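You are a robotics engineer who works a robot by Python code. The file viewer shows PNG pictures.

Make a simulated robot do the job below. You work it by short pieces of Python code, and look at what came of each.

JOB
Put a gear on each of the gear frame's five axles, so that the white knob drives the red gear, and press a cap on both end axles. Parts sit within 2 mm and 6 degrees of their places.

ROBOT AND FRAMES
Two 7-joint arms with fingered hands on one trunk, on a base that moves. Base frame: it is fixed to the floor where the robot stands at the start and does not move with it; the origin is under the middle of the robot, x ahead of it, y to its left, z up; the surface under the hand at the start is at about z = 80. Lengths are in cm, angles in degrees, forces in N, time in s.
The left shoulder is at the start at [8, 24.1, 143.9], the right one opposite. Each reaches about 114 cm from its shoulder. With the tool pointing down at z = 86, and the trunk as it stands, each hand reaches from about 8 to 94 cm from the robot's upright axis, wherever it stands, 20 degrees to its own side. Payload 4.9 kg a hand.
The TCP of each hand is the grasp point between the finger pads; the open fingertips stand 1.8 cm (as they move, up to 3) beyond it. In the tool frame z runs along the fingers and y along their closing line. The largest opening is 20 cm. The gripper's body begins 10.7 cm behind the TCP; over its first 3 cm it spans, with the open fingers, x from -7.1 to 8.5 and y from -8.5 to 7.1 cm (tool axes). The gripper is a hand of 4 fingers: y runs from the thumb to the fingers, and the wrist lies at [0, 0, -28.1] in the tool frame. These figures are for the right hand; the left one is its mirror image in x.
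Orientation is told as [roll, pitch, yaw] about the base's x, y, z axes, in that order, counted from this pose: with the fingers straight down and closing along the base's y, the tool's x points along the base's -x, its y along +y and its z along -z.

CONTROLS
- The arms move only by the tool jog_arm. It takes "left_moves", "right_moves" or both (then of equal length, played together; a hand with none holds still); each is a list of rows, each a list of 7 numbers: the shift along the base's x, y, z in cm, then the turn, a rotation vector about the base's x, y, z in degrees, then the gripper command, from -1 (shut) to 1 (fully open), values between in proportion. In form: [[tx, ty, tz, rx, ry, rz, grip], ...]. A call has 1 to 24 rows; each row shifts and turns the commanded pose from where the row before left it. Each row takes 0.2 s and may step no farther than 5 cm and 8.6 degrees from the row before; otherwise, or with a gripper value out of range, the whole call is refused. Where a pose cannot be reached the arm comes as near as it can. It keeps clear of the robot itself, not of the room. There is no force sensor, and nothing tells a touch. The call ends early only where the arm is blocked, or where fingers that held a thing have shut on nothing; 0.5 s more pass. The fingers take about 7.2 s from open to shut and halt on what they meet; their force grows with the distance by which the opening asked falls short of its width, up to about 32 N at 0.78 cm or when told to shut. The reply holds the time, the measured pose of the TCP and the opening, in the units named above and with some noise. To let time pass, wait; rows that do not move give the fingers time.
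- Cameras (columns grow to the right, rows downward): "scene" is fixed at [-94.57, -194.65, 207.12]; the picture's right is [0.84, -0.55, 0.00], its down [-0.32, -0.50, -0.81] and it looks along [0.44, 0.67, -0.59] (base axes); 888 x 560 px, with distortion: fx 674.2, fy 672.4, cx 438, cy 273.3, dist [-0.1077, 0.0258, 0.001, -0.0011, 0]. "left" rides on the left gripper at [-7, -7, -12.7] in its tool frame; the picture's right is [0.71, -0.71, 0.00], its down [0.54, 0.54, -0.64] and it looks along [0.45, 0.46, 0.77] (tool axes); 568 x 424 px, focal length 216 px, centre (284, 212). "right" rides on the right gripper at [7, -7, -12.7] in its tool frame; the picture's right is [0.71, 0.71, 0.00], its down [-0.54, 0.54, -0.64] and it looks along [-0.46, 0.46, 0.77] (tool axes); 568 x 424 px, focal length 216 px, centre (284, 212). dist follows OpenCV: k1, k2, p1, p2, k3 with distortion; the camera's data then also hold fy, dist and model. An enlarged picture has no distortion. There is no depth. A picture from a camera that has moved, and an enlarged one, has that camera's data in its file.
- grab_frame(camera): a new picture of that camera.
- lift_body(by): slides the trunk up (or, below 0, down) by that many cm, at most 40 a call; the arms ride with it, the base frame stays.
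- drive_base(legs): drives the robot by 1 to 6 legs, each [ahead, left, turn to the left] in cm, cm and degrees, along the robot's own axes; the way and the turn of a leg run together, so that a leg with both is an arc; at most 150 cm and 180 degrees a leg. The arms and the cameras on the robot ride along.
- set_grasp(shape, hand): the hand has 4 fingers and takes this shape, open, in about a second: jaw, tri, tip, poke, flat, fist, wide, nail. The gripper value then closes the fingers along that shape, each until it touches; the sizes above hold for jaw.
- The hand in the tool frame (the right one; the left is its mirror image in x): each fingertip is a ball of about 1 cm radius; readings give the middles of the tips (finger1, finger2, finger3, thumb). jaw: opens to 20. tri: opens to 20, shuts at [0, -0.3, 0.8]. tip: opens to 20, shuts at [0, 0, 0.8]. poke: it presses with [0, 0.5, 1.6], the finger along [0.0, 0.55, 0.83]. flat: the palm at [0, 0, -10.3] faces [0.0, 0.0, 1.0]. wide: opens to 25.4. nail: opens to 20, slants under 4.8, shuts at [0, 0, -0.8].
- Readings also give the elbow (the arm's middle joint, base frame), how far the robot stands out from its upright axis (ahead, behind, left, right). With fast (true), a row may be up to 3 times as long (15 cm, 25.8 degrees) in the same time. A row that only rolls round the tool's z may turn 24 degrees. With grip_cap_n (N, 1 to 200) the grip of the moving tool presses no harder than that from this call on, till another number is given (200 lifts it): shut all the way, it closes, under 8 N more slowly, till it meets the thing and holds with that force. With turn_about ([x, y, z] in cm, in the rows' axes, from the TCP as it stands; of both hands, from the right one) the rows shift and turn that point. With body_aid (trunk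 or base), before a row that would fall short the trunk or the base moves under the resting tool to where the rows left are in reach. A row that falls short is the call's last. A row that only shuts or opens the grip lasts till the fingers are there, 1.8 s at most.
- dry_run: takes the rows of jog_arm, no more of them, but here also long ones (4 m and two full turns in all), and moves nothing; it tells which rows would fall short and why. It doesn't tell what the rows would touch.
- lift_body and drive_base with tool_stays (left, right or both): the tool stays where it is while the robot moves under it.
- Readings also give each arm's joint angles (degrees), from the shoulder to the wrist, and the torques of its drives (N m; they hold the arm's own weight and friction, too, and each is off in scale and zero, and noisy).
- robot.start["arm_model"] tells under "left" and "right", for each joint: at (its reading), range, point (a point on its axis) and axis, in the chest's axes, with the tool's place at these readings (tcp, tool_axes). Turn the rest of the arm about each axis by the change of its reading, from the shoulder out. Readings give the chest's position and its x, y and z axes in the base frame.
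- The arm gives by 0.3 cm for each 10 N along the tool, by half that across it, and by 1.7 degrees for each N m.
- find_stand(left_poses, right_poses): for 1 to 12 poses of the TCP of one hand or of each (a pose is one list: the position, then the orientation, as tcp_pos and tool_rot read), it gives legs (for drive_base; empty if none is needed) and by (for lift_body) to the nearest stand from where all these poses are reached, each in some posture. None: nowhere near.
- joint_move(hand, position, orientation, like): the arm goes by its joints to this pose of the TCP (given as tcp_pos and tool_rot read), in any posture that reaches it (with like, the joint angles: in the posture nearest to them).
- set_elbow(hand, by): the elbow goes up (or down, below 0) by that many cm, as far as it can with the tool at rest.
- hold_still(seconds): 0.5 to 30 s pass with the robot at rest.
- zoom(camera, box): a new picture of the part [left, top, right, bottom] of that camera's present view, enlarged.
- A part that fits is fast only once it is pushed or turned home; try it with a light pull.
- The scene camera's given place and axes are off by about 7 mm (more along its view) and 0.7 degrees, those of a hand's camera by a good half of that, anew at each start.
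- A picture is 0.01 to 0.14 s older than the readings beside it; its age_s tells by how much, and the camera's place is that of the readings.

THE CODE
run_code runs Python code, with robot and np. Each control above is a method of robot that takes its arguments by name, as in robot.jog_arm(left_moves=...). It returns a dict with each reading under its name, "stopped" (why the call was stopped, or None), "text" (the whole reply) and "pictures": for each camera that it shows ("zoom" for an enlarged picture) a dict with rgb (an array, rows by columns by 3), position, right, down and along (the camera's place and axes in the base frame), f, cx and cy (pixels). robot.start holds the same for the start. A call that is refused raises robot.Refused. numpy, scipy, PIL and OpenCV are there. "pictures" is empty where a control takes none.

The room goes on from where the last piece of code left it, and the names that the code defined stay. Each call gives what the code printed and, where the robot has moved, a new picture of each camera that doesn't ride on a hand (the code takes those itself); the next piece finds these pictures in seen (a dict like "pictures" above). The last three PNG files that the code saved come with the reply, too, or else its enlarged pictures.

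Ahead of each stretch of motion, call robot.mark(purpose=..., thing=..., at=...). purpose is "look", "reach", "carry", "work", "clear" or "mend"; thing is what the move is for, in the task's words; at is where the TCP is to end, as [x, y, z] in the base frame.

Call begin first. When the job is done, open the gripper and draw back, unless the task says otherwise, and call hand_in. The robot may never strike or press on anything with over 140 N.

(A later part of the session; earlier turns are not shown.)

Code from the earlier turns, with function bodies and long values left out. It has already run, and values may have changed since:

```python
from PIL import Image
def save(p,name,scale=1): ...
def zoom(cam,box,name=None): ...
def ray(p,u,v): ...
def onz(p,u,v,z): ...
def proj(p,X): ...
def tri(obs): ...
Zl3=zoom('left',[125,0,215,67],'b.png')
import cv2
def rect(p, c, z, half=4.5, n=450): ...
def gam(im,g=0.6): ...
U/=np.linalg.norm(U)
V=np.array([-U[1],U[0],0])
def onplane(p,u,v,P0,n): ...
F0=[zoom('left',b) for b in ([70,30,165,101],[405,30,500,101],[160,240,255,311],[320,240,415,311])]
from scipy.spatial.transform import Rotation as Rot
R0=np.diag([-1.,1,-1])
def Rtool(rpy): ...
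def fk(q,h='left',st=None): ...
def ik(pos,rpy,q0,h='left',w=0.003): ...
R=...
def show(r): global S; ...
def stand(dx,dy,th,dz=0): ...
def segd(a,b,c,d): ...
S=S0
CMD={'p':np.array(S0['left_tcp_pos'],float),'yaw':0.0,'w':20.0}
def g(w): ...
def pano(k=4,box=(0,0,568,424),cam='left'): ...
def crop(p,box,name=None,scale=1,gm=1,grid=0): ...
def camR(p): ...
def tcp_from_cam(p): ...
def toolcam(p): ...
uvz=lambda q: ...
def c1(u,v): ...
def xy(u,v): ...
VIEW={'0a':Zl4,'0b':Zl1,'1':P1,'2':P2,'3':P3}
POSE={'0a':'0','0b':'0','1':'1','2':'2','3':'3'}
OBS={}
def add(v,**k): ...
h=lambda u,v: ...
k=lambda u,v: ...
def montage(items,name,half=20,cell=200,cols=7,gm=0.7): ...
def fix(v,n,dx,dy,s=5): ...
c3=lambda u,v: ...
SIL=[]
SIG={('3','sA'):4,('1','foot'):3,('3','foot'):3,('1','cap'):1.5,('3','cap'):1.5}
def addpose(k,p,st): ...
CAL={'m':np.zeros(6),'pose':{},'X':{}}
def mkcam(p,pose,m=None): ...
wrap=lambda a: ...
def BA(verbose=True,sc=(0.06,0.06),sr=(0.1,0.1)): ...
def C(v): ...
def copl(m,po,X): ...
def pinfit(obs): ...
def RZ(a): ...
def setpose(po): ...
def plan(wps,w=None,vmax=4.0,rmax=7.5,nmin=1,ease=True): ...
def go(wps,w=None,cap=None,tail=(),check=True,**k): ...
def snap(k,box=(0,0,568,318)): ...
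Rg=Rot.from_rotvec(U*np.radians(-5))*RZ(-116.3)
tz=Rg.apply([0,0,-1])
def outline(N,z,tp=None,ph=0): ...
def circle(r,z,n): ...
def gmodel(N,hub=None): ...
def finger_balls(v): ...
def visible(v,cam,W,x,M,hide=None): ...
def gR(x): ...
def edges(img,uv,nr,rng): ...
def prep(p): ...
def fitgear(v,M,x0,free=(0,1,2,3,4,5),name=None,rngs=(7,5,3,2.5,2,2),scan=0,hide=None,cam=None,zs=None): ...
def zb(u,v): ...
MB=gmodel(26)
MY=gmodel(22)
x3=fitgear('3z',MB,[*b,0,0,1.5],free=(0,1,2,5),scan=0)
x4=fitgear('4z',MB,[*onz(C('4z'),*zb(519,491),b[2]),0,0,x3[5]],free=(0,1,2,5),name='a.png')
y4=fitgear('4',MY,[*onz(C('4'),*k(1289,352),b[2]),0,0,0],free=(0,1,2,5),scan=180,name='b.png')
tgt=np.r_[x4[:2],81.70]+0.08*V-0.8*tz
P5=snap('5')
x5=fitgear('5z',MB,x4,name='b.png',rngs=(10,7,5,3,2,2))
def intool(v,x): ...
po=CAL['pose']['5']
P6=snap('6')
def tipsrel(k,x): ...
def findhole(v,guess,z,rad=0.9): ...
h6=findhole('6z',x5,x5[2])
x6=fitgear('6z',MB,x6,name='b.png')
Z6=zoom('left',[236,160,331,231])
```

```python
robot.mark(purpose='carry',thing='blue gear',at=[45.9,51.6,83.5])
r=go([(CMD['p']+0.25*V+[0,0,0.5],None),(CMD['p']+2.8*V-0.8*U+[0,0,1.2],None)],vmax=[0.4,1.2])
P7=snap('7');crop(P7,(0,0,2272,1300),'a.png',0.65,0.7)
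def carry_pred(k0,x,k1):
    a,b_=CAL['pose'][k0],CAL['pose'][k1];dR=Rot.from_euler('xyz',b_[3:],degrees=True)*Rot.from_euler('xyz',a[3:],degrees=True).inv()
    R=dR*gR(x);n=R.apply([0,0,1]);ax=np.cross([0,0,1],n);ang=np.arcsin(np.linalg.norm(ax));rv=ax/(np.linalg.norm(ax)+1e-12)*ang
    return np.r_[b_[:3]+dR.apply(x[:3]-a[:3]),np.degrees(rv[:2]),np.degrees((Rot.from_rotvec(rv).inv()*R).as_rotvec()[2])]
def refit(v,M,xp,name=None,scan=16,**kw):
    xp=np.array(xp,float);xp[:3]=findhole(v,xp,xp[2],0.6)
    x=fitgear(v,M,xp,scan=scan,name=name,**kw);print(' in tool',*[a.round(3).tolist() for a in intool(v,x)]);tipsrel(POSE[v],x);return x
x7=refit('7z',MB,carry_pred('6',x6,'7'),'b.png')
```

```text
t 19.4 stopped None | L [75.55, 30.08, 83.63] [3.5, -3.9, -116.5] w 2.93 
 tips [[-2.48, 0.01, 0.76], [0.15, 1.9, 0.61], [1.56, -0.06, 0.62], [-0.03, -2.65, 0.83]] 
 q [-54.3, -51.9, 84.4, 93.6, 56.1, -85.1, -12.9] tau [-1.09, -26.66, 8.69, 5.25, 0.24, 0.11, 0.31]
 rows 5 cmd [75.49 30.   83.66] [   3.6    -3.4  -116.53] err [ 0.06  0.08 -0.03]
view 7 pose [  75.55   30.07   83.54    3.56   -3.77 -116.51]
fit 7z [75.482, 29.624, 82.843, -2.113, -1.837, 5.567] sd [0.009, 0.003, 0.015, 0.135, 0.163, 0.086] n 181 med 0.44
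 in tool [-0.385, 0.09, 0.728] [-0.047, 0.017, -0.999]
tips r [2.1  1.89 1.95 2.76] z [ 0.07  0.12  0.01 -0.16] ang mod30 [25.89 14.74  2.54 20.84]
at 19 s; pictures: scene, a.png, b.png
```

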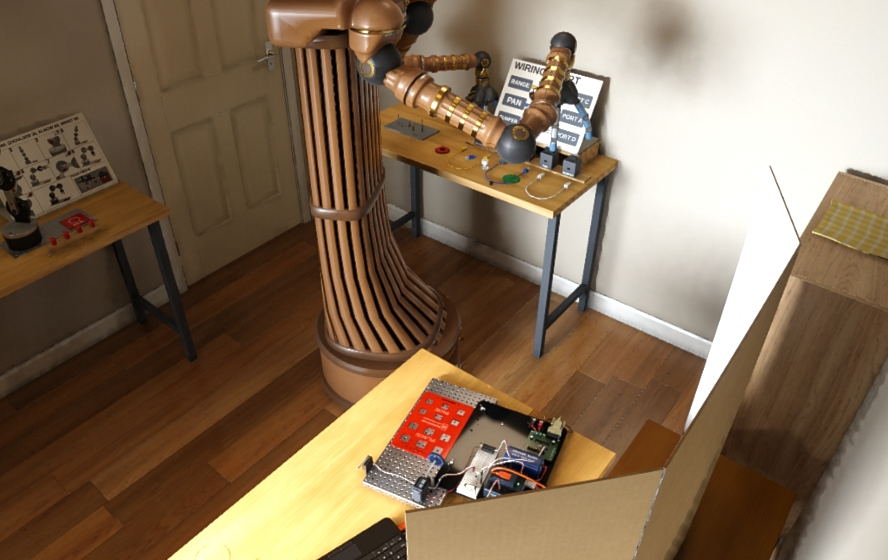

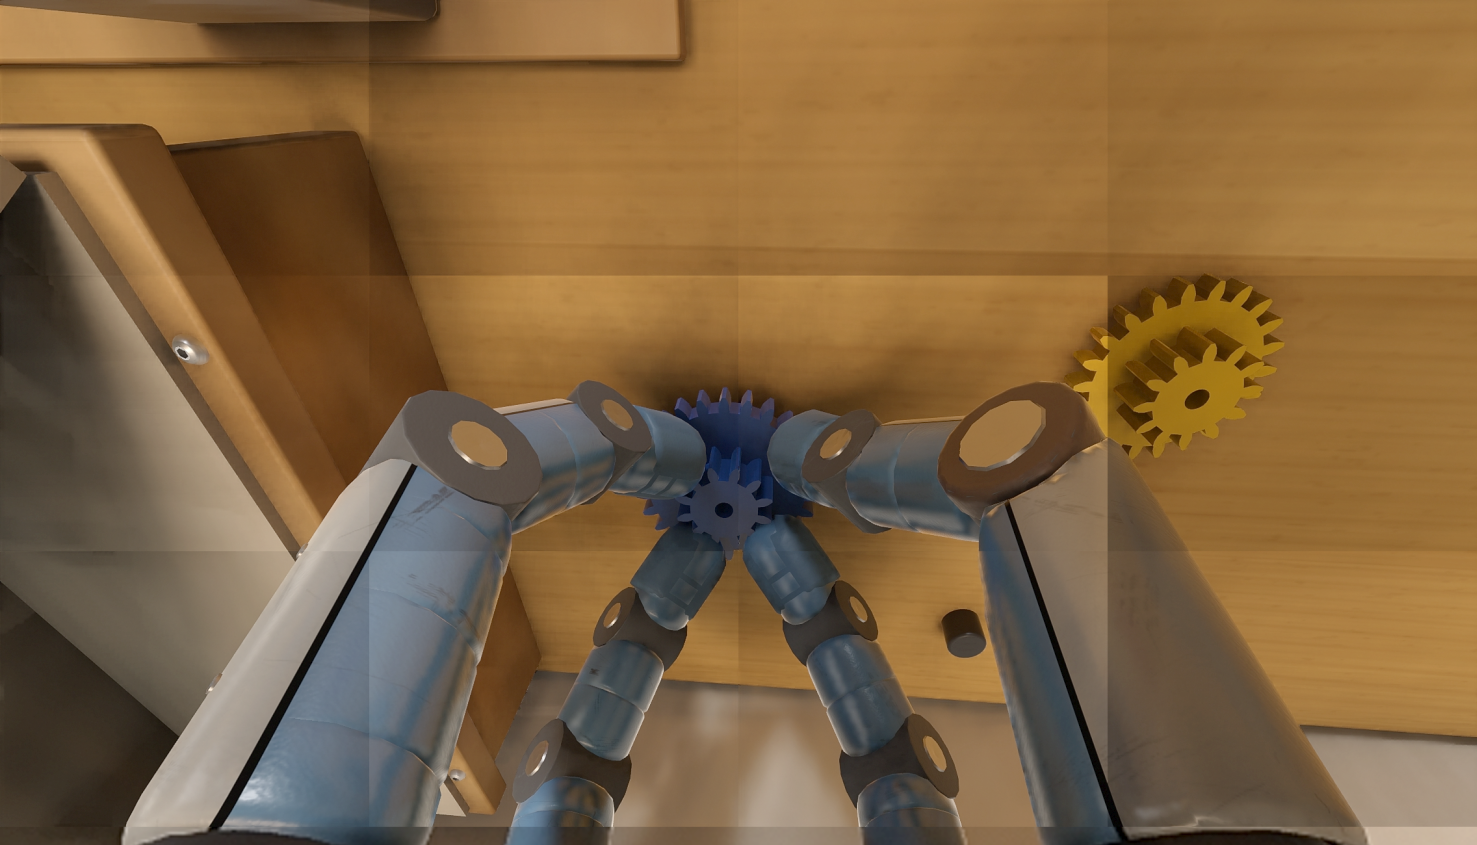

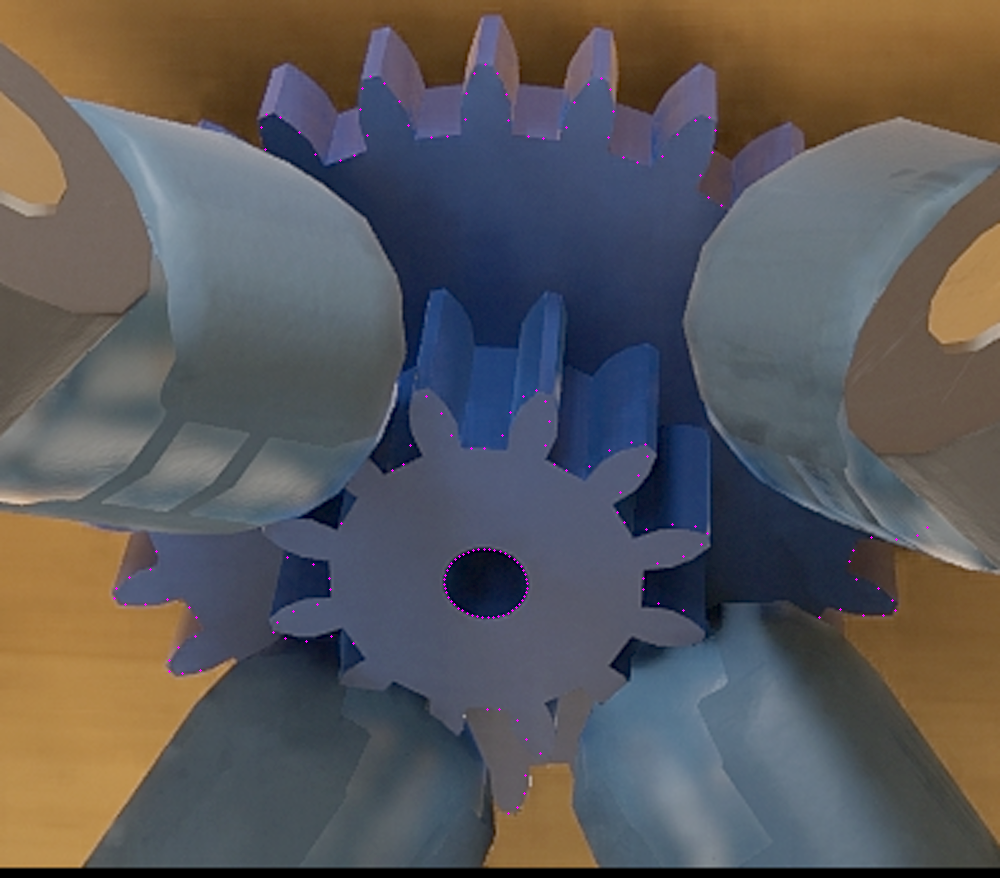

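```python
def inhand(k,x):
    po=CAL['pose'][k];Rh=Rot.from_euler('xyz',po[3:],degrees=True);return Rh.inv().apply(x[:3]-po[:3]),Rh.inv()*gR(x)
def handfor(IH,top,yaw=None,phase=None):
    """hand pose that puts the held part's top centre at top, upright"""
    t,Rg_=IH
    if phase is None:
        phase=yaw-Rg_.inv().as_euler('xyz',degrees=True)[2]
    Rh=RZ(phase)*Rg_.inv();return np.array(top,float)-Rh.apply(t),Rh
IH=inhand('7',x7);setpose(CAL['pose']['7'])
p1,R1=handfor(IH,[69,37.5,88],-112);p2,R2=handfor(IH,[52,50,90],-100)
r=go([(p1,R1),(p2,R2)],vmax=3)
P8=snap('8');crop(P8,(0,0,2272,1300),'a.png',0.65,0.8)
x8=refit('8z',MB,carry_pred('7',x7,'8'),'b.png')
```

```text
t 22.1 stopped stopped in row 12 (left hand): the held thing left the tool; the commanded pose is now the measured one | L [52.06, 50.34, 90.93] [1.1, -2.8, -100.2] w 1.25 
 tips [[-1.68, 0.06, 0.97], [0.04, 1.37, 0.75], [1.37, -0.03, 0.93], [-0.02, -1.91, 0.81]] 
 q [-19.5, -56.3, 84.8, 104.8, 59.2, -94.0, -22.0] tau [-1.43, -25.88, 8.87, 5.03, 0.06, -0.1, 0.35]
Traceback (most recent call last):
  File "code27", line 12, in <module>
    r=go([(p1,R1),(p2,R2)],vmax=3)
  File "code21", line 33, in go
    if r['stopped']: show(r);raise RuntimeError('STOPPED '+r['text'])
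                             ^^^^^^^^^^^^^^^^^^^^^^^^^^^^^^^^^^^^^^^^
RuntimeError: STOPPED clock: 22.1
left_tcp_pos: [52.06, 50.34, 90.93]
left_tool_rot: [1.1, -2.8, -100.2]
left_grip_width: 1.25
left_shape: jaw
left_fingertips: [[-1.68, 0.06, 0.97], [0.04, 1.37, 0.75], [1.37, -0.03, 0.93], [-0.02, -1.91, 0.81]]
left_joint angles: [-19.5, -56.3, 84.8, 104.8, 59.2, -94.0, -22.0]
left_joint torques: [-1.43, -25.88, 8.87, 5.03, 0.06, -0.1, 0.35]
left_elbow: [11.79, 39.87, 118.62]
right_tcp_pos: [46.49, -46.21, 116.13]
right_tool_rot: [0.0, 0.1, -43.2]
right_grip_width: 20.01
right_shape: jaw
right_fingertips: [[10.93, 0.01, 0.8], [-0.03, 10.85, 0.76], [-10.91, 0.1, 0.86], [0.0, -11.02, 0.76]]
right_joint angles: [21.0, 67.0, -69.9, 109.3, 73.0, -115.4, -9.7]
right_joint torques: [-0.85, 29.88, 12.81, 4.09, -0.36, -0.11, -0.24]
right_elbow: [13.94, -66.03, 127.44]
left joints allow a turn about the tool's z of: [150.0, -210.0]
trunk travel left (down, up): [-45.5, 38.5]
robot x, y, heading: [2.9, -6.8, -42.9]
stands out: [70.8, 34.7, 83.0, 43.2]
chest position: [3.14, -7.07, 143.81]
chest axes: [[0.7285, -0.685, -0.0014], [0.685, 0.7285, -0.0016], [0.0021, 0.0002, 1.0]]
stopped in row 12 (left hand): the held thing left the tool; the commanded pose is now the measured one
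at 22 s; pictures: scene
```

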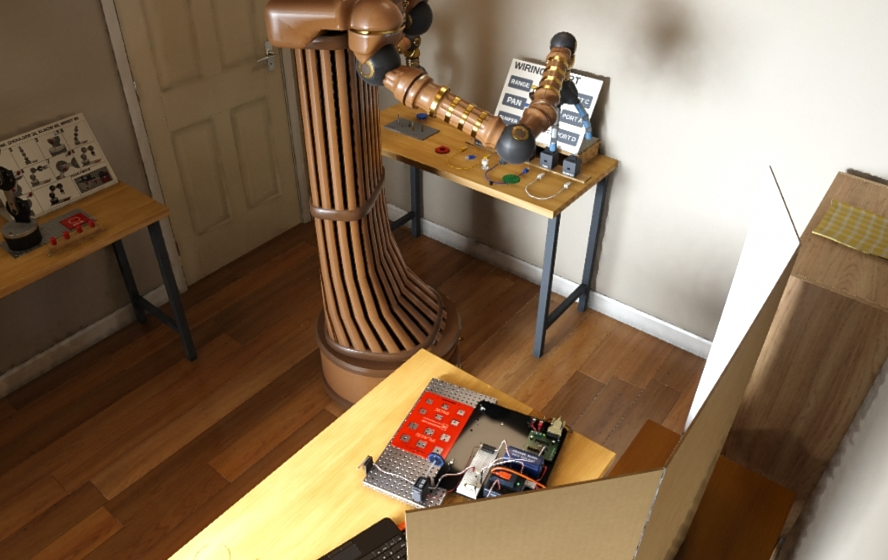

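```python
P8=snap('8');crop(P8,(0,0,2272,1300),'a.png',0.65,0.8)
Zs5=zoom('scene',[380,100,460,150],'b.png')
```

```text
view 8 pose [  52.1    50.36   90.8     0.93   -2.82 -100.25]
at 22 s; pictures: a.png, b.png
```

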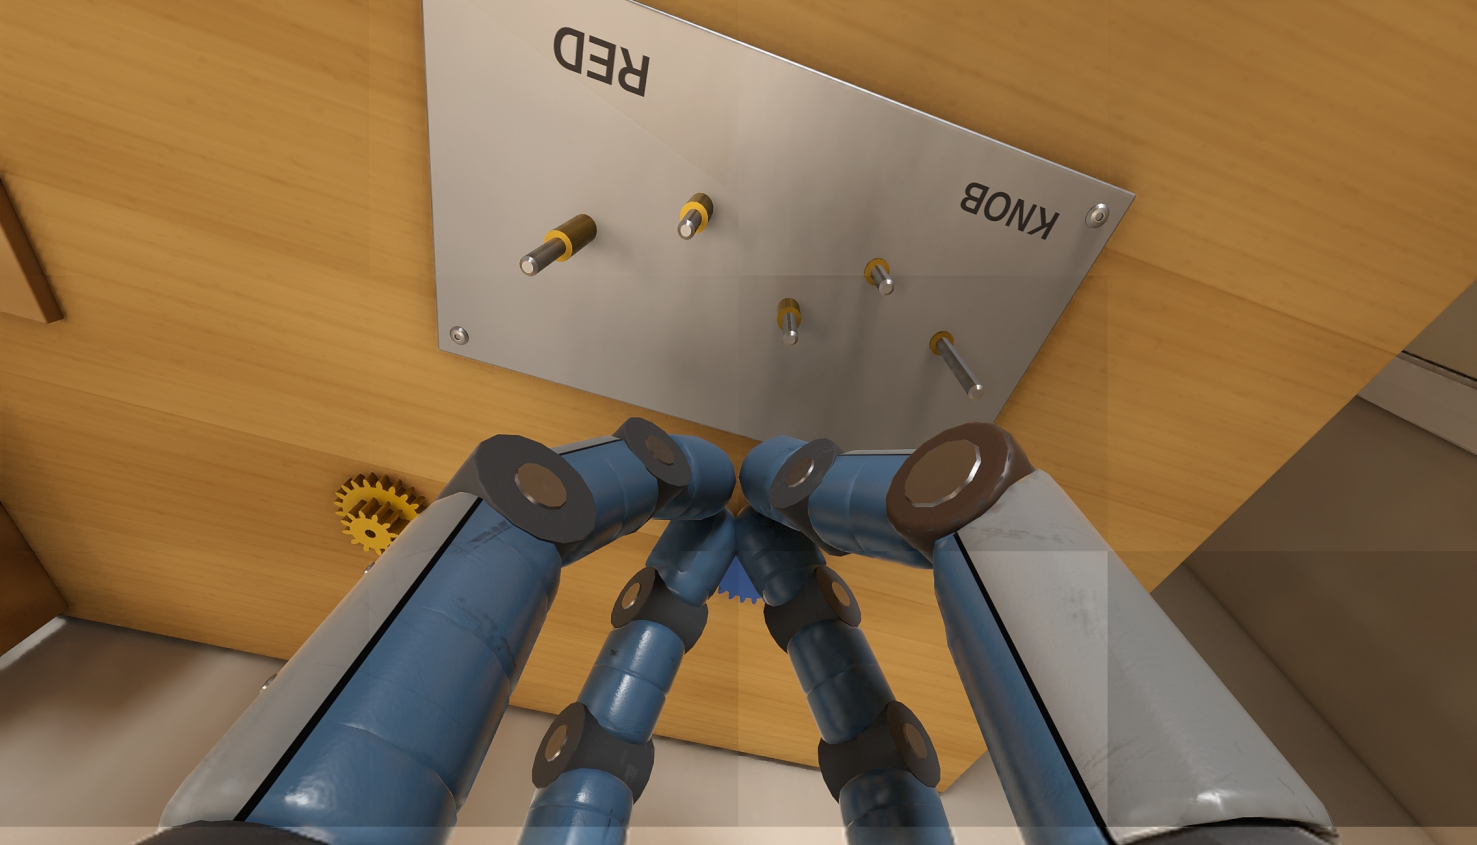

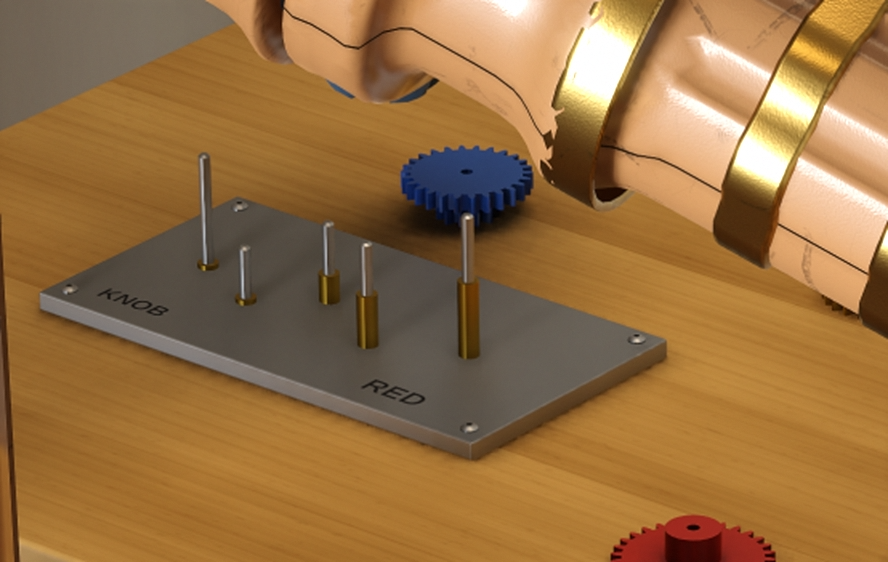

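```python
add('8',t1=k(976,392),t2=k(886,287),t3=k(791,338),t4=k(686,230),t5=k(528,266),sA=k(458,336),sC=k(1098,216),cA=k(440,349),cC=k(1135,194),foot=k(66,609))
VIEW['0c']=Zl3;POSE['0c']='0'
for v in '4578':
    if v in '78': y=np.r_[findhole(v,y4,y4[2],0.6),y4[3:]]
    else: y=np.r_[findhole(v,y4,y4[2],0.6),y4[3:]]
    y=fitgear(v,MY,y,free=(0,1,2,5));OBS[(v,'yel')]=proj(C(v),y[:3]);SIG[(v,'yel')]=0.3
y=fitgear('6',MY,np.r_[findhole('6',y4,y4[2],0.6),y4[3:]],free=(0,1,2,5));OBS[('6','yel')]=proj(C('6'),y[:3]);SIG[('6','yel')]=0.3
OBS[('4z','blue')]=proj(C('4z'),x4[:3]);OBS[('5z','blue')]=proj(C('5z'),x5[:3])
add('4',s2=k(316,285),ch=k(170,68));add('5',s2=k(255,329),ch=k(51,76));add('6',s2=k(265,329),ch=k(63,74));add('7',s2=k(184,352),s3=k(455,776),cap=k(965,641));add('1',s2=(22,434));add('3',ch=(300+153/1.3,350+197/1.3))
its=[(v+' '+n,VIEW[v],uv) for (v,n),uv in OBS.items() if v in '45678' or n in('s2','ch')]
montage(its,'a.png')
Image.fromarray(np.hstack([crop(F0[2],(140,50,350,260),None,3.3,0.6),crop(F0[3],(170,50,380,260),None,3.3,0.6)])).save('b.png')
```

```text
fit 4 [68.791, 39.34, 81.7, 0.0, 0.0, 1.911] sd [0.001, 0.01, 0.012, 0.06] n 308 med 0.35
fit 5 [68.769, 39.276, 81.706, 0.0, 0.0, 1.761] sd [0.001, 0.01, 0.01, 0.057] n 304 med 0.41
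fit 7 [68.752, 39.475, 81.715, 0.0, 0.0, 1.895] sd [0.002, 0.011, 0.014, 0.073] n 239 med 0.35
numpy/_core/fromnumeric.py:3860: RuntimeWarning: Mean of empty slice.
  return _methods._mean(a, axis=axis, dtype=dtype,
numpy/_core/_methods.py:144: RuntimeWarning: invalid value encountered in scalar divide
  ret = ret.dtype.type(ret / rcount)
fit 8 [68.771, 39.42, 81.7, 0.0, 0.0, 1.911] sd [0.0, 0.0, 0.0, 0.0] n 0 med nan
fit 6 [68.896, 39.345, 81.747, 0.0, 0.0, 1.786] sd [0.001, 0.01, 0.01, 0.055] n 302 med 0.39
at 22 s; pictures: a.png, b.png
```

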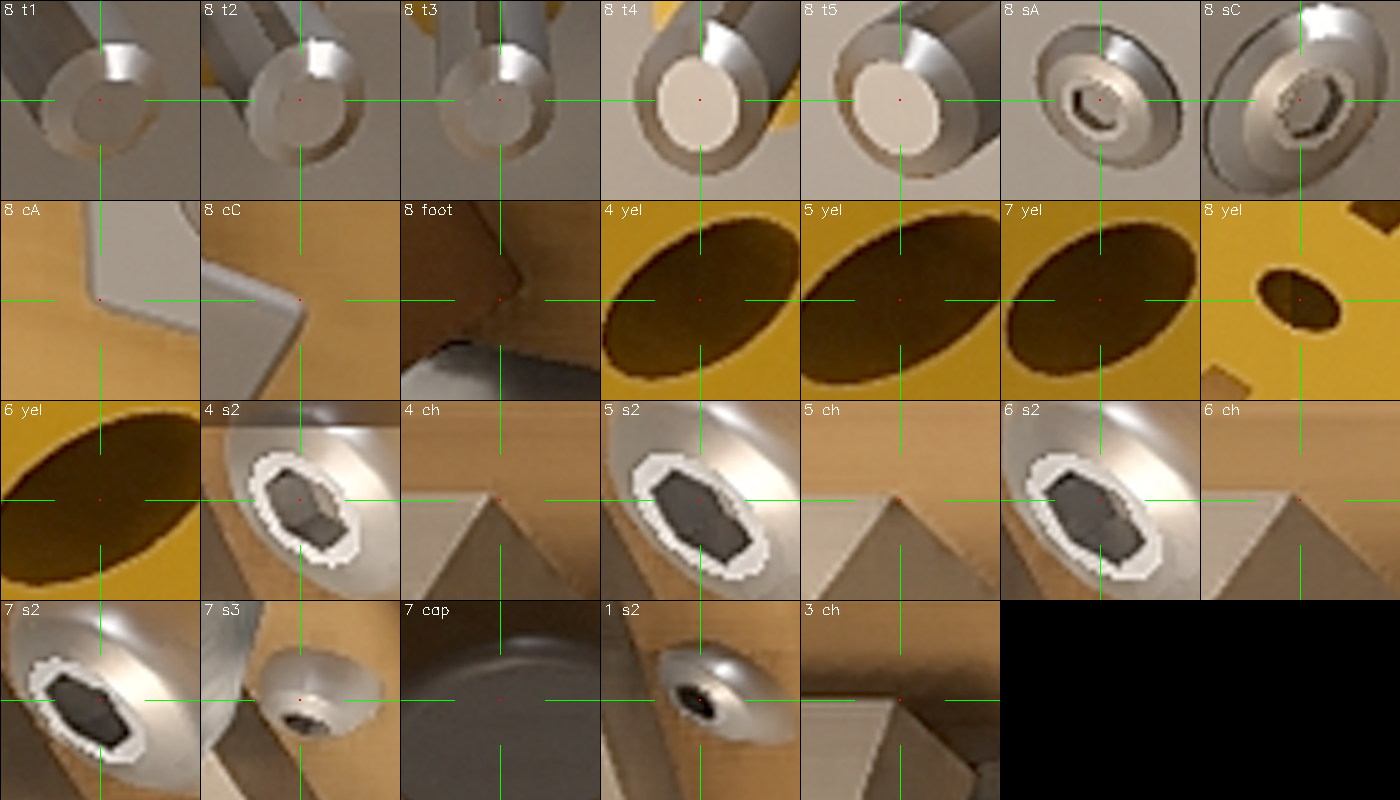

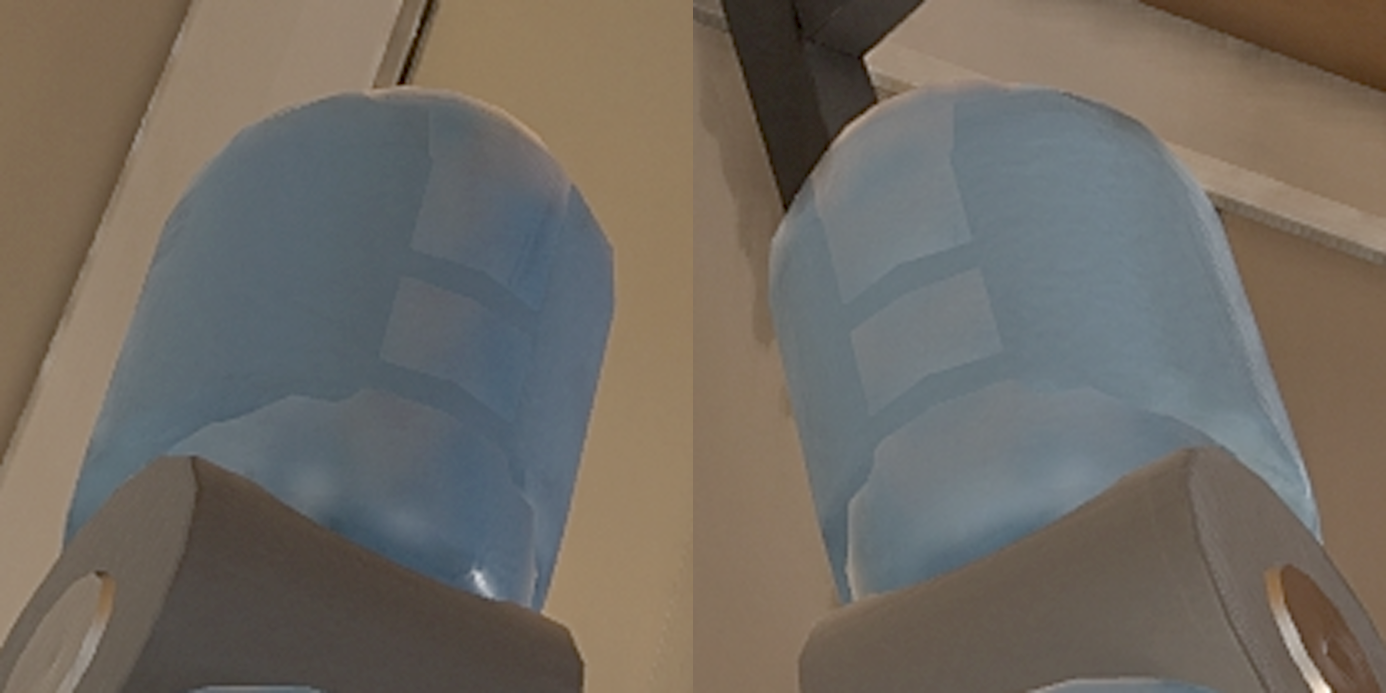

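```python
for a in [('8','t1',4,15),('8','t2',7,12),('8','t3',-2,13),('8','t4',-2,4),('8','t5',-3,7),('8','sA',-4,8),('8','sC',10,7),('8','cA',-8,2),('8','cC',5,4),('8','foot',20,-12),('8','yel',-2,0),
 ('4','s2',6,10),('4','ch',-9,-6),('5','s2',1,16),('5','ch',-5,-5),('6','s2',-4,16),('6','ch',-8,-8),('7','s2',-13,11),('7','s3',5,24),('7','cap',5,22),('1','s2',-5,4),('3','ch',-4,-2)]: fix(*a)
SIG[('8','foot')]=3;SIG[('7','cap')]=2;SIG[('8','yel')]=0.5
for v in '128':
    for n in('cA','cB','cC'): SIG[(v,n)]=1.2
for uv in [(165,225),(200,172),(240,133),(335,95),(440,90),(520,130),(572,183),(612,250),(613,305)]: SIL.append((F0[2],np.array([140+uv[0]/3.3,50+uv[1]/3.3]),np.array([0,10.97,.8])))
for uv in [(772,290),(772,240),(805,175),(870,110),(935,84),(1060,90),(1145,125),(1215,205)]: SIL.append((F0[3],np.array([170+(uv[0]-693)/3.3,50+uv[1]/3.3]),np.array([10.98,0,.8])))
sv=SIL[:];SIL[:]=[];BA(False);SIL[:]=sv;BA()
AX=np.array([CAL['X'][f't{i}'] for i in range(1,6)]);print(np.linalg.norm(np.diff(AX[:,:2],axis=0),axis=1))
print([round(float(np.linalg.norm(np.cross(R0@c-ray(mkcam(p,np.zeros(6)),*uv)[0],ray(mkcam(p,np.zeros(6)),*uv)[1]))),2) for p,uv,c in SIL])
for v,x in(('3z',x3),('4z',x4),('5z',x5),('6z',x6),('7z',x7)):
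    x=fitgear(v,MB,x);tipsrel(POSE[v],x)
# scene camera offset from the axle tips
sp=np.array([(204,155),(245,248),(328,224),(366,244),(467,215)])
off=(proj(Zs5,AX)-sp);print(off)
bb=onz(Zs5,*(np.array([466,172])+off.mean(0)),81.8);print(uvz(bb))
```

```text
mount [ 0.34  0.21  0.15 -0.05  0.09  0.09] sd [0.07 0.07 0.25 0.08 0.11 0.11] rb 1.0 cost 45.0 dof 137
  res 0b sC [-1.14  1.02]
mount [ 0.44  0.31  0.71  0.03 -0.04  0.1 ] sd [0.03 0.03 0.04 0.07 0.08 0.06] rb 1.055 cost 63.7 dof 178
  res 0b sC [-1.03  1.25]
0 [ 46.62  35.81 115.51  -0.02   0.05   0.04] d_cam [ 0.13 -0.04  0.03] [ 0.01  0.01 -0.02] d_read [-0.11  0.06 -0.06]
1 [ 54.86  42.13  99.04   0.05   0.19 -89.84] d_cam [-0.01  0.04  0.03] [-0.05 -0.03 -0.02] d_read [ 0.01 -0.02 -0.07]
2 [ 55.77  40.78  99.08  -0.06   0.2  -91.32] d_cam [-0.    0.05 -0.05] [ 0.02 -0.01  0.  ] d_read [ 0.14 -0.09 -0.  ]
3 [  72.1    29.62   87.99   -0.01    0.28 -116.02] d_cam [ 0.    0.02 -0.01] [-0.02 -0.03 -0.01] d_read [ 0.03 -0.09 -0.07]
4 [  77.1    28.15   84.47    3.58   -3.51 -116.49] d_cam [0.   0.04 0.09] [-0.06 -0.07  0.02] d_read [ 0.01 -0.08 -0.14]
5 [  77.14   27.8    82.6     3.62   -3.42 -116.51] d_cam [0.06 0.1  0.05] [-0.01 -0.01 -0.01] d_read [-0.06  0.03 -0.07]
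6 [  77.19   27.62   82.52    3.41   -3.74 -116.56] d_cam [-0.09  0.05 -0.02] [-0.05  0.08 -0.03] d_read [-0.13 -0.1  -0.11]
7 [  75.59   29.95   83.55    3.58   -3.75 -116.53] d_cam [ 0.03 -0.12  0.05] [-0.   -0.03 -0.02] d_read [ 0.04 -0.13 -0.08]
8 [  52.05   50.36   90.85    0.91   -2.83 -100.2 ] d_cam [-0.07 -0.01  0.09] [ 0.05 -0.    0.06] d_read [-0.01  0.02 -0.08]
t1 [46.31 55.46 85.46] [0.04 0.08 0.12] uv 61.64 37.69
t2 [45.87 51.69 82.88] [0.04 0.06 0.09] uv 60.02 34.26
t3 [48.79 49.92 83.88] [0.03 0.05 0.08] uv 62.22 31.65
t4 [47.88 45.38 84.9 ] [0.03 0.04 0.08] uv 59.9 27.65
t5 [50.78 42.33 86.54] [0.03 0.04 0.07] uv 61.67 23.83
sA [57.18 39.78 80.72] [0.03 0.03 0.07] uv 66.91 19.36
sB [47.11 36.4  80.72] [0.03 0.04 0.08] uv 56.29 19.38
sC [40.33 56.51 80.73] [0.05 0.07 0.08] uv 56.31 40.61
cA [58.24 39.25 80.51] [0.05 0.04 0.11] uv 67.74 18.51
cB [46.53 35.34 80.51] [0.04 0.04 0.11] uv 55.41 18.56
cC [39.25 57.02 80.51] [0.05 0.09 0.11] uv 55.45 41.43
s1 [64.17 23.72 80.76] [0.04 0.03 0.07] uv 68.39 1.9
s3 [86.16 24.08 86.99] [0.12 0.04 0.07] uv 89.33 -4.8
blue [77.2  27.55 81.67] [0.05 0.03 0.07] uv 81.96 1.36
foot [88.65 24.56 79.85] [0.29 0.1  0.2 ] uv 91.85 -5.14
cap [79.61 40.25 80.59] [0.12 0.08 0.13] uv 88.31 12.62
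yel [68.81 39.4  81.65] [0.04 0.04 0.06] uv 77.8 15.27
s2 [72.83 19.62 87.07] [0.05 0.04 0.06] uv 75.28 -4.75
ch [70.34 18.38 87.43] [0.04 0.05 0.07] uv 72.52 -5.13
[3.79 3.41 4.63 4.21]
[1.11, 1.09, 1.06, 1.07, 1.07, 1.09, 1.1, 1.07, 1.03, 1.0, 1.05, 1.12, 1.06, 1.0, 0.99, 1.04, 1.05, 1.05, 1.02, 1.0, 1.01, 1.07, 1.11, 1.04, 1.07, 1.06, 1.06, 1.02, 1.03, 1.01, 1.02, 1.08, 1.08, 1.08, 1.1, 1.07, 1.07, 1.06, 1.05, 1.08, 1.08]
fit 3z [77.163, 27.556, 81.725, -0.131, 0.081, 1.788] sd [0.013, 0.002, 0.018, 0.089, 0.096, 0.065] n 305 med 0.44
tips r [6.66 2.05 6.25 8.99] z [5.39 5.51 5.46 5.48] ang mod30 [ 6.92 13.84  2.39  4.7 ]
fit 4z [77.16, 27.551, 81.734, -0.114, 0.02, 1.798] sd [0.01, 0.003, 0.018, 0.116, 0.105, 0.06] n 273 med 0.43
tips r [2.31 2.5  3.19 3.14] z [2.13 2.12 1.81 1.77] ang mod30 [23.77 13.49  8.18 21.46]
fit 5z [77.171, 27.548, 81.696, -0.218, 0.109, 1.724] sd [0.009, 0.003, 0.014, 0.104, 0.104, 0.074] n 267 med 0.5
tips r [2.59 2.63 2.84 2.93] z [ 0.29  0.29  0.06 -0.06] ang mod30 [28.63  6.32  2.69 26.68]
fit 6z [77.151, 27.153, 81.784, -1.271, -1.33, 5.392] sd [0.009, 0.002, 0.014, 0.137, 0.152, 0.083] n 183 med 0.38
tips r [2.09 1.94 1.96 2.8 ] z [ 0.12  0.09  0.04 -0.16] ang mod30 [24.9  12.25  3.81 21.02]
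fit 7z [75.517, 29.504, 82.82, -2.07, -1.934, 5.522] sd [0.009, 0.003, 0.015, 0.136, 0.163, 0.084] n 182 med 0.43
tips r [2.1  1.89 1.95 2.76] z [ 0.1   0.16  0.05 -0.13] ang mod30 [25.95 14.6   2.55 20.99]
[[-11.95  10.98]
 [-13.24  11.24]
 [-12.97  11.09]
 [-12.85  11.15]
 [-12.79  11.61]]
(array([58.81, 55.42, 81.8 ]), np.float64(73.47), np.float64(33.66))
at 22 s; pictures: none, as the robot has not moved
```

```python
robot.mark(purpose='mend',thing='blue gear',at=[58.8,55.4,82.2])
setpose(CAL['pose']['8']);CMD['w']=1.25
r=go([((57.3,54.3,88.5),RZ(-110)),((58.8,55.4,84.6),RZ(-116))],6.8,vmax=1.5)
P9=snap('9');crop(P9,(0,0,2272,1300),'a.png',0.65,0.8)
def flatmodel(N):
    parts=[circle(.25,0,48),outline(N,0)]
    return dict(P=np.vstack([p for p,t in parts]),T=np.vstack([t for p,t in parts]),occ=[])
MBf=flatmodel(26)
x9=fitgear('9z',MBf,[*findhole('9z',bb,81.68,1.2),0,0,0],free=(0,1,2,5),scan=14,name='b.png');tipsrel('9',x9)
```

```text
t 24.8 stopped None | L [58.83, 55.4, 84.7] [0.0, -0.3, -115.7] w 6.76 
 tips [[-4.35, -0.04, 0.78], [-0.06, 4.33, 0.81], [4.43, -0.02, 0.77], [-0.01, -4.41, 0.76]] 
 q [-32.0, -52.6, 90.1, 87.6, 52.8, -88.7, -42.4] tau [0.02, -28.3, 8.52, 5.53, -0.14, 0.03, 0.36]
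 rows 9 cmd [58.8 55.4 84.6] [   0.    0. -116.] err [0.03 0.   0.1 ]
view 9 pose [  58.81   55.2    84.73   -0.01   -0.24 -115.66]
fit 9z [59.029, 55.53, 81.827, 0.0, 0.0, -6.345] sd [0.007, 0.003, 0.011, 0.045] n 282 med 0.33
tips r [4.74 4.3  4.04 4.48] z [2.14 2.09 2.12 2.15] ang mod30 [ 9.56  4.64 11.71 15.84]
at 25 s; pictures: scene, a.png, b.png
```

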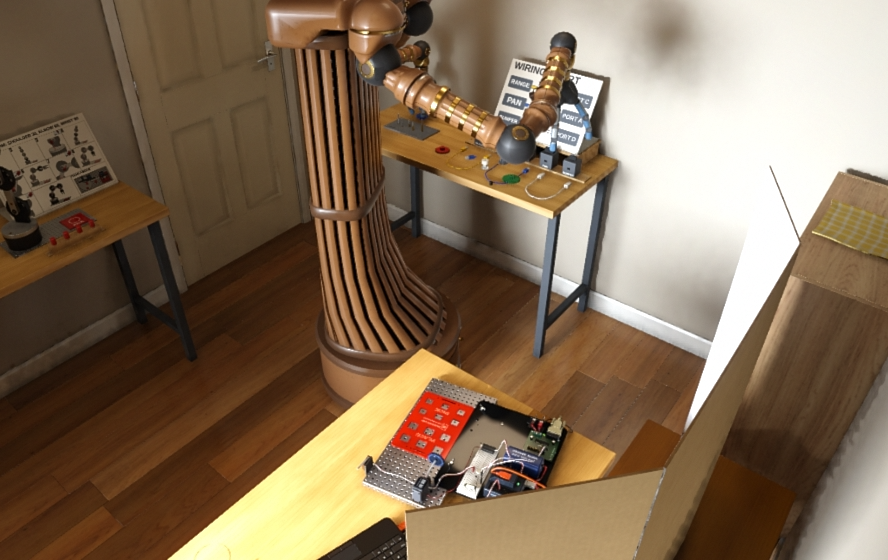

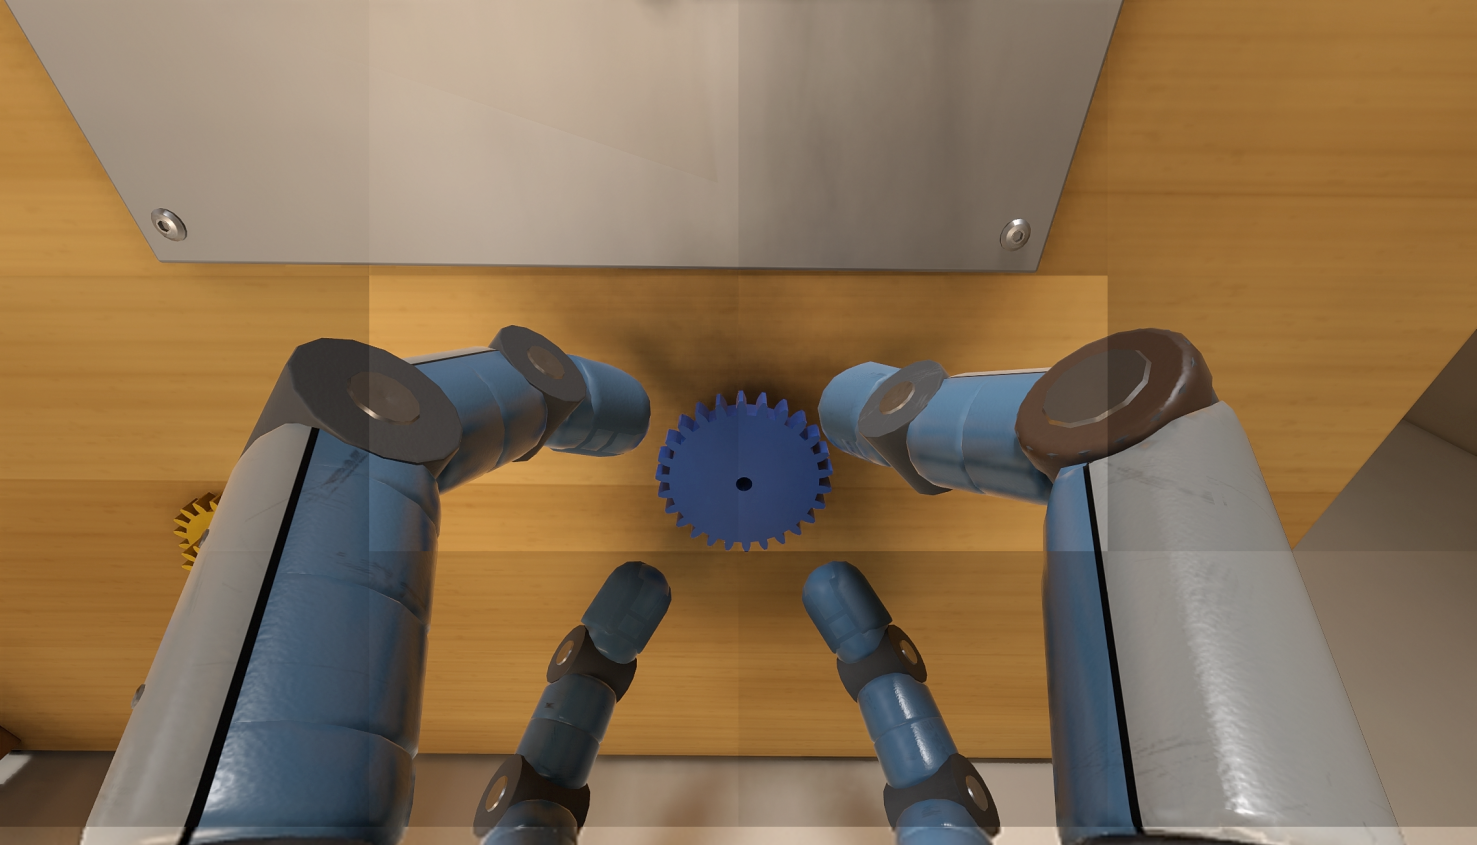

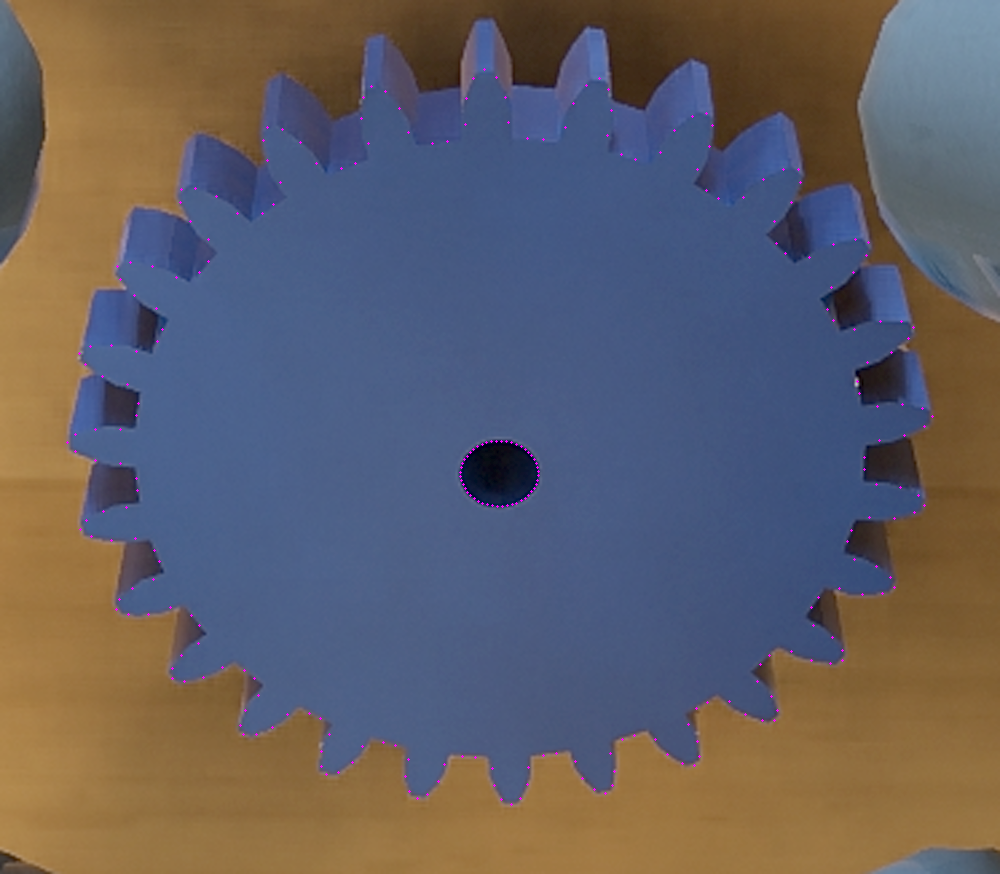

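```python
add('9',sA=k(164,225),sD=k(1017,237))
setpose(CAL['pose']['9'])
tg=x9[:3]+[0,0,0.44]
r=go([(tg+[0,0,1.3],None),(tg,None)],6.2,vmax=0.9,tail=(6.2,0),cap=10)
P10=snap('10')
x10=refit('10z',MBf,x9,'b.png')
```

```text
t 27.1 stopped None | L [58.92, 55.78, 82.3] [0.0, -0.2, -115.7] w 5.12 
 tips [[-3.53, -0.02, 0.67], [0.0, 3.44, 0.8], [3.43, 0.02, 0.77], [0.01, -3.38, 0.8]] 
 q [-32.9, -51.6, 89.4, 84.3, 52.0, -86.0, -43.7] tau [-0.19, -28.58, 8.32, 5.55, -0.15, -0.12, 0.32]
 rows 6 cmd [59.03 55.53 82.27] [  -0.01   -0.24 -115.66] err [-0.11  0.25  0.03]
view 10 pose [  58.86   55.74   82.13    0.05   -0.2  -115.67]
fit 10z [58.94, 55.756, 81.799, -0.491, 0.404, -5.14] sd [0.009, 0.003, 0.012, 0.13, 0.189, 0.083] n 195 med 0.37
 in tool [0.047, 0.068, 0.336] [0.007, 0.004, -1.0]
tips r [3.58 3.37 3.39 3.45] z [-0.36 -0.45 -0.41 -0.48] ang mod30 [ 8.08  8.72 10.25 10.03]
at 27 s; pictures: scene, b.png
```

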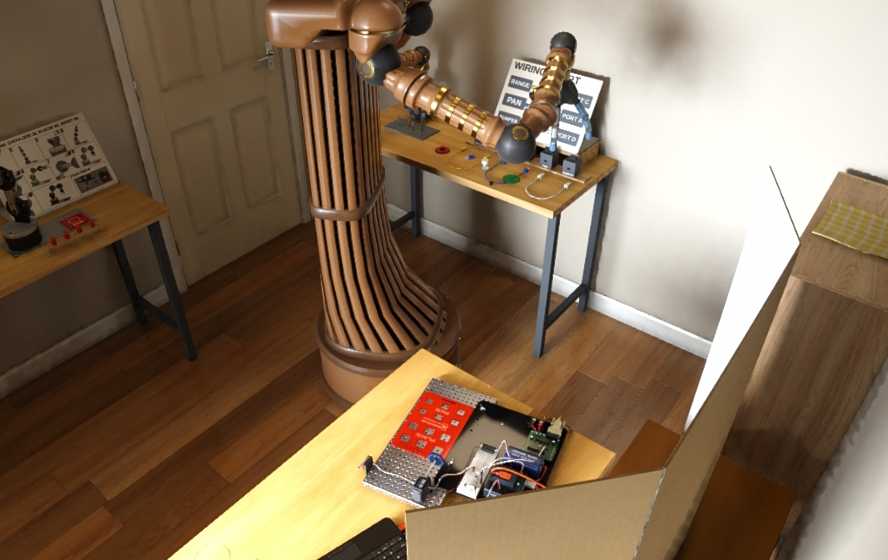

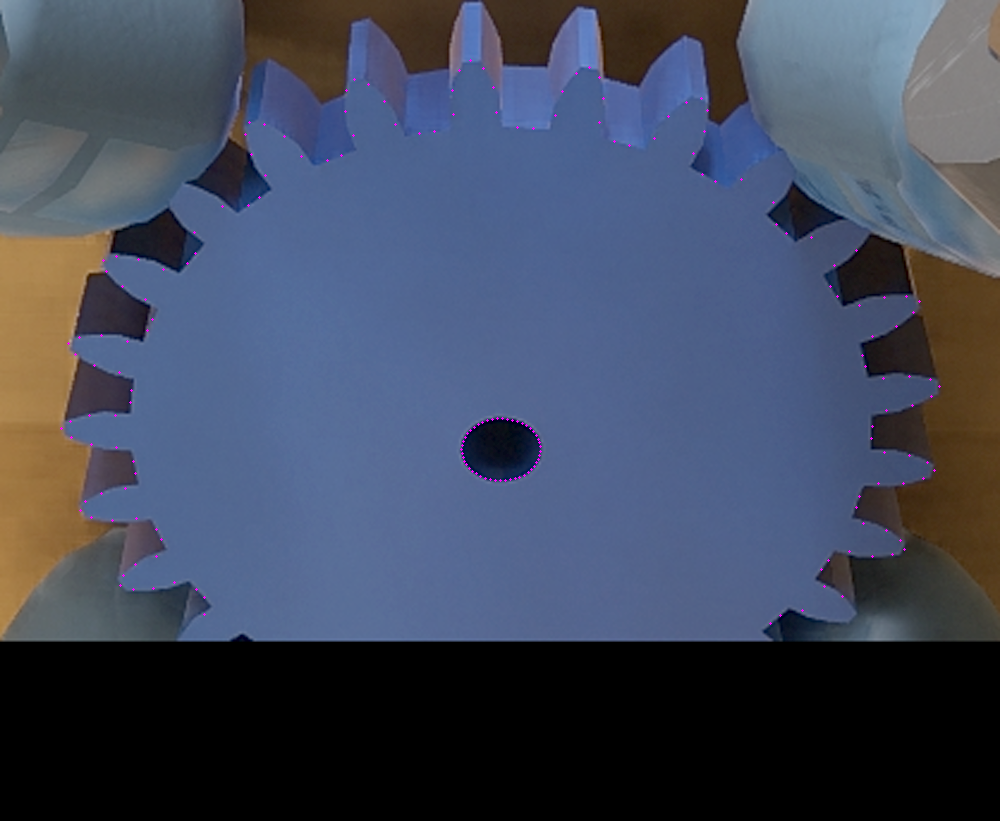

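```python
CR={'p':np.array(S['right_tcp_pos'],float),'R':Rot.from_euler('xyz',S['right_tool_rot'],degrees=True),'w':20.0}
def planfor(c,wps,n,w=None,**k):
    global CMD
    keep=CMD;CMD=c
    try: return plan(wps,w,nmin=n,**k)
    finally: CMD=keep
def plan2(lw,rw,wl=None,wr=None,n=1,**k):
    a=planfor(CMD,lw,n,wl,**k);b_=planfor(CR,rw,n,wr,**k);n=max(len(a[0]),len(b_[0]))
    return planfor(CMD,lw,n,wl,**k),planfor(CR,rw,n,wr,**k)
def showR(r): print(' R',r['right_tcp_pos'],r['right_tool_rot'],'w',r['right_grip_width'],r['right_fingertips'],r['right_joint angles'],'elbows',r['left_elbow'],r['right_elbow'])
def go2(lw,rw,wl=None,wr=None,n=1,cap=None,**k):
    a,b_=plan2(lw,rw,wl,wr,n,**k)
    d=robot.dry_run(left_moves=a[0],right_moves=b_[0])
    if 'every row is in reach' not in d['text']: raise RuntimeError(d['text'])
    r=robot.jog_arm(left_moves=a[0],right_moves=b_[0],**({} if cap is None else {'grip_cap_n':cap}))
    show(r);showR(r)
    if r['stopped']: raise RuntimeError(r['stopped'])
    CMD.update(p=a[1],R=a[2],w=a[3]);CR.update(p=b_[1],R=b_[2],w=b_[3]);print(' cmdL',a[1],'cmdR',b_[1]);return r
def swing(az,deg):
    d=np.array([np.cos(np.radians(az)),np.sin(np.radians(az)),0]);return Rot.from_rotvec(np.cross([0,0,-1],d)*np.radians(deg))
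setpose(CAL['pose']['10'])
H=np.array([52,14,97.]);AZ=75;e=np.array([np.cos(np.radians(AZ)),np.sin(np.radians(AZ)),0])
RL=swing(AZ-180,90)*RZ(-116);RR=swing(AZ,90)*RZ(-49)
lw=[(CMD['p']+[0,0,3],None),(np.array([58,47,91]),swing(AZ-180,20)*RZ(-116)),(H+0.75*e,RL)]
for gap in(4,0):
    rw=[(H-(0.8+gap)*e,RR)]
    a,b_=plan2(lw,rw,None,6.8,n=22);print(len(a[0]),robot.dry_run(left_moves=a[0],right_moves=b_[0])['text'])
for hnd,p,R_ in(('left',H+0.75*e,RL),('right',H-0.8*e,RR)):
    q,er=ik(p,R_.as_euler('xyz',degrees=True),S[hnd+'_joint angles'],hnd);print(hnd,q,er,fk(q,hnd)[2][3],fk(q,hnd)[2][5])
im=rect(R['pictures']['right'],[54,5],80,22,880)
for xx in range(35,76,5):
    for yy in range(-15,26,5):
        q=(int((5+22-yy)*20),int((54+22-xx)*20));cv2.circle(im,q,2,(255,255,255),-1)
        if xx%10==0 and yy%10==0: cv2.putText(im,f'{xx},{yy}',q,cv2.FONT_HERSHEY_SIMPLEX,0.45,(255,255,255),1)
Image.fromarray(im).save('a.png')
```

```text
22 every row is in reach
left fingertips at the last pose, as now bent (base frame): [[51.4, 14.1, 100.5], [55.4, 12.9, 97.8], [52.7, 13.7, 93.7], [48.9, 14.7, 96.4]]
right fingertips at the last pose, as now bent (base frame): [[42.1, 12.5, 103.0], [56.7, 8.6, 105.9], [59.5, 7.8, 90.8], [44.9, 11.7, 87.8]]
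22 every row is in reach
left fingertips at the last pose, as now bent (base frame): [[51.4, 14.1, 100.5], [55.4, 12.9, 97.8], [52.7, 13.7, 93.7], [48.9, 14.7, 96.4]]
right fingertips at the last pose, as now bent (base frame): [[43.1, 16.3, 103.0], [57.7, 12.4, 105.9], [60.6, 11.6, 90.8], [45.9, 15.5, 87.8]]
left [ -29.1   -38.13   77.73   85.91  122.68 -115.    -22.85] 0.0013070617231496172 [ 20.64  32.09 107.91] [59.46 41.84 97.  ]
right [-18.72  18.66 -56.54  77.85 107.15 -44.87 -58.17] 0.004537252215421017 [  8.37 -33.59 102.1 ] [ 44.52 -13.89  97.01]
Traceback (most recent call last):
  File "code33", line 31, in <module>
    im=rect(R['pictures']['right'],[54,5],80,22,880)
            ~^^^^^^^^^^^^
IndexError: only integers, slices (`:`), ellipsis (`...`), numpy.newaxis (`None`) and integer or boolean arrays are valid indices
at 27 s; pictures: scene
```

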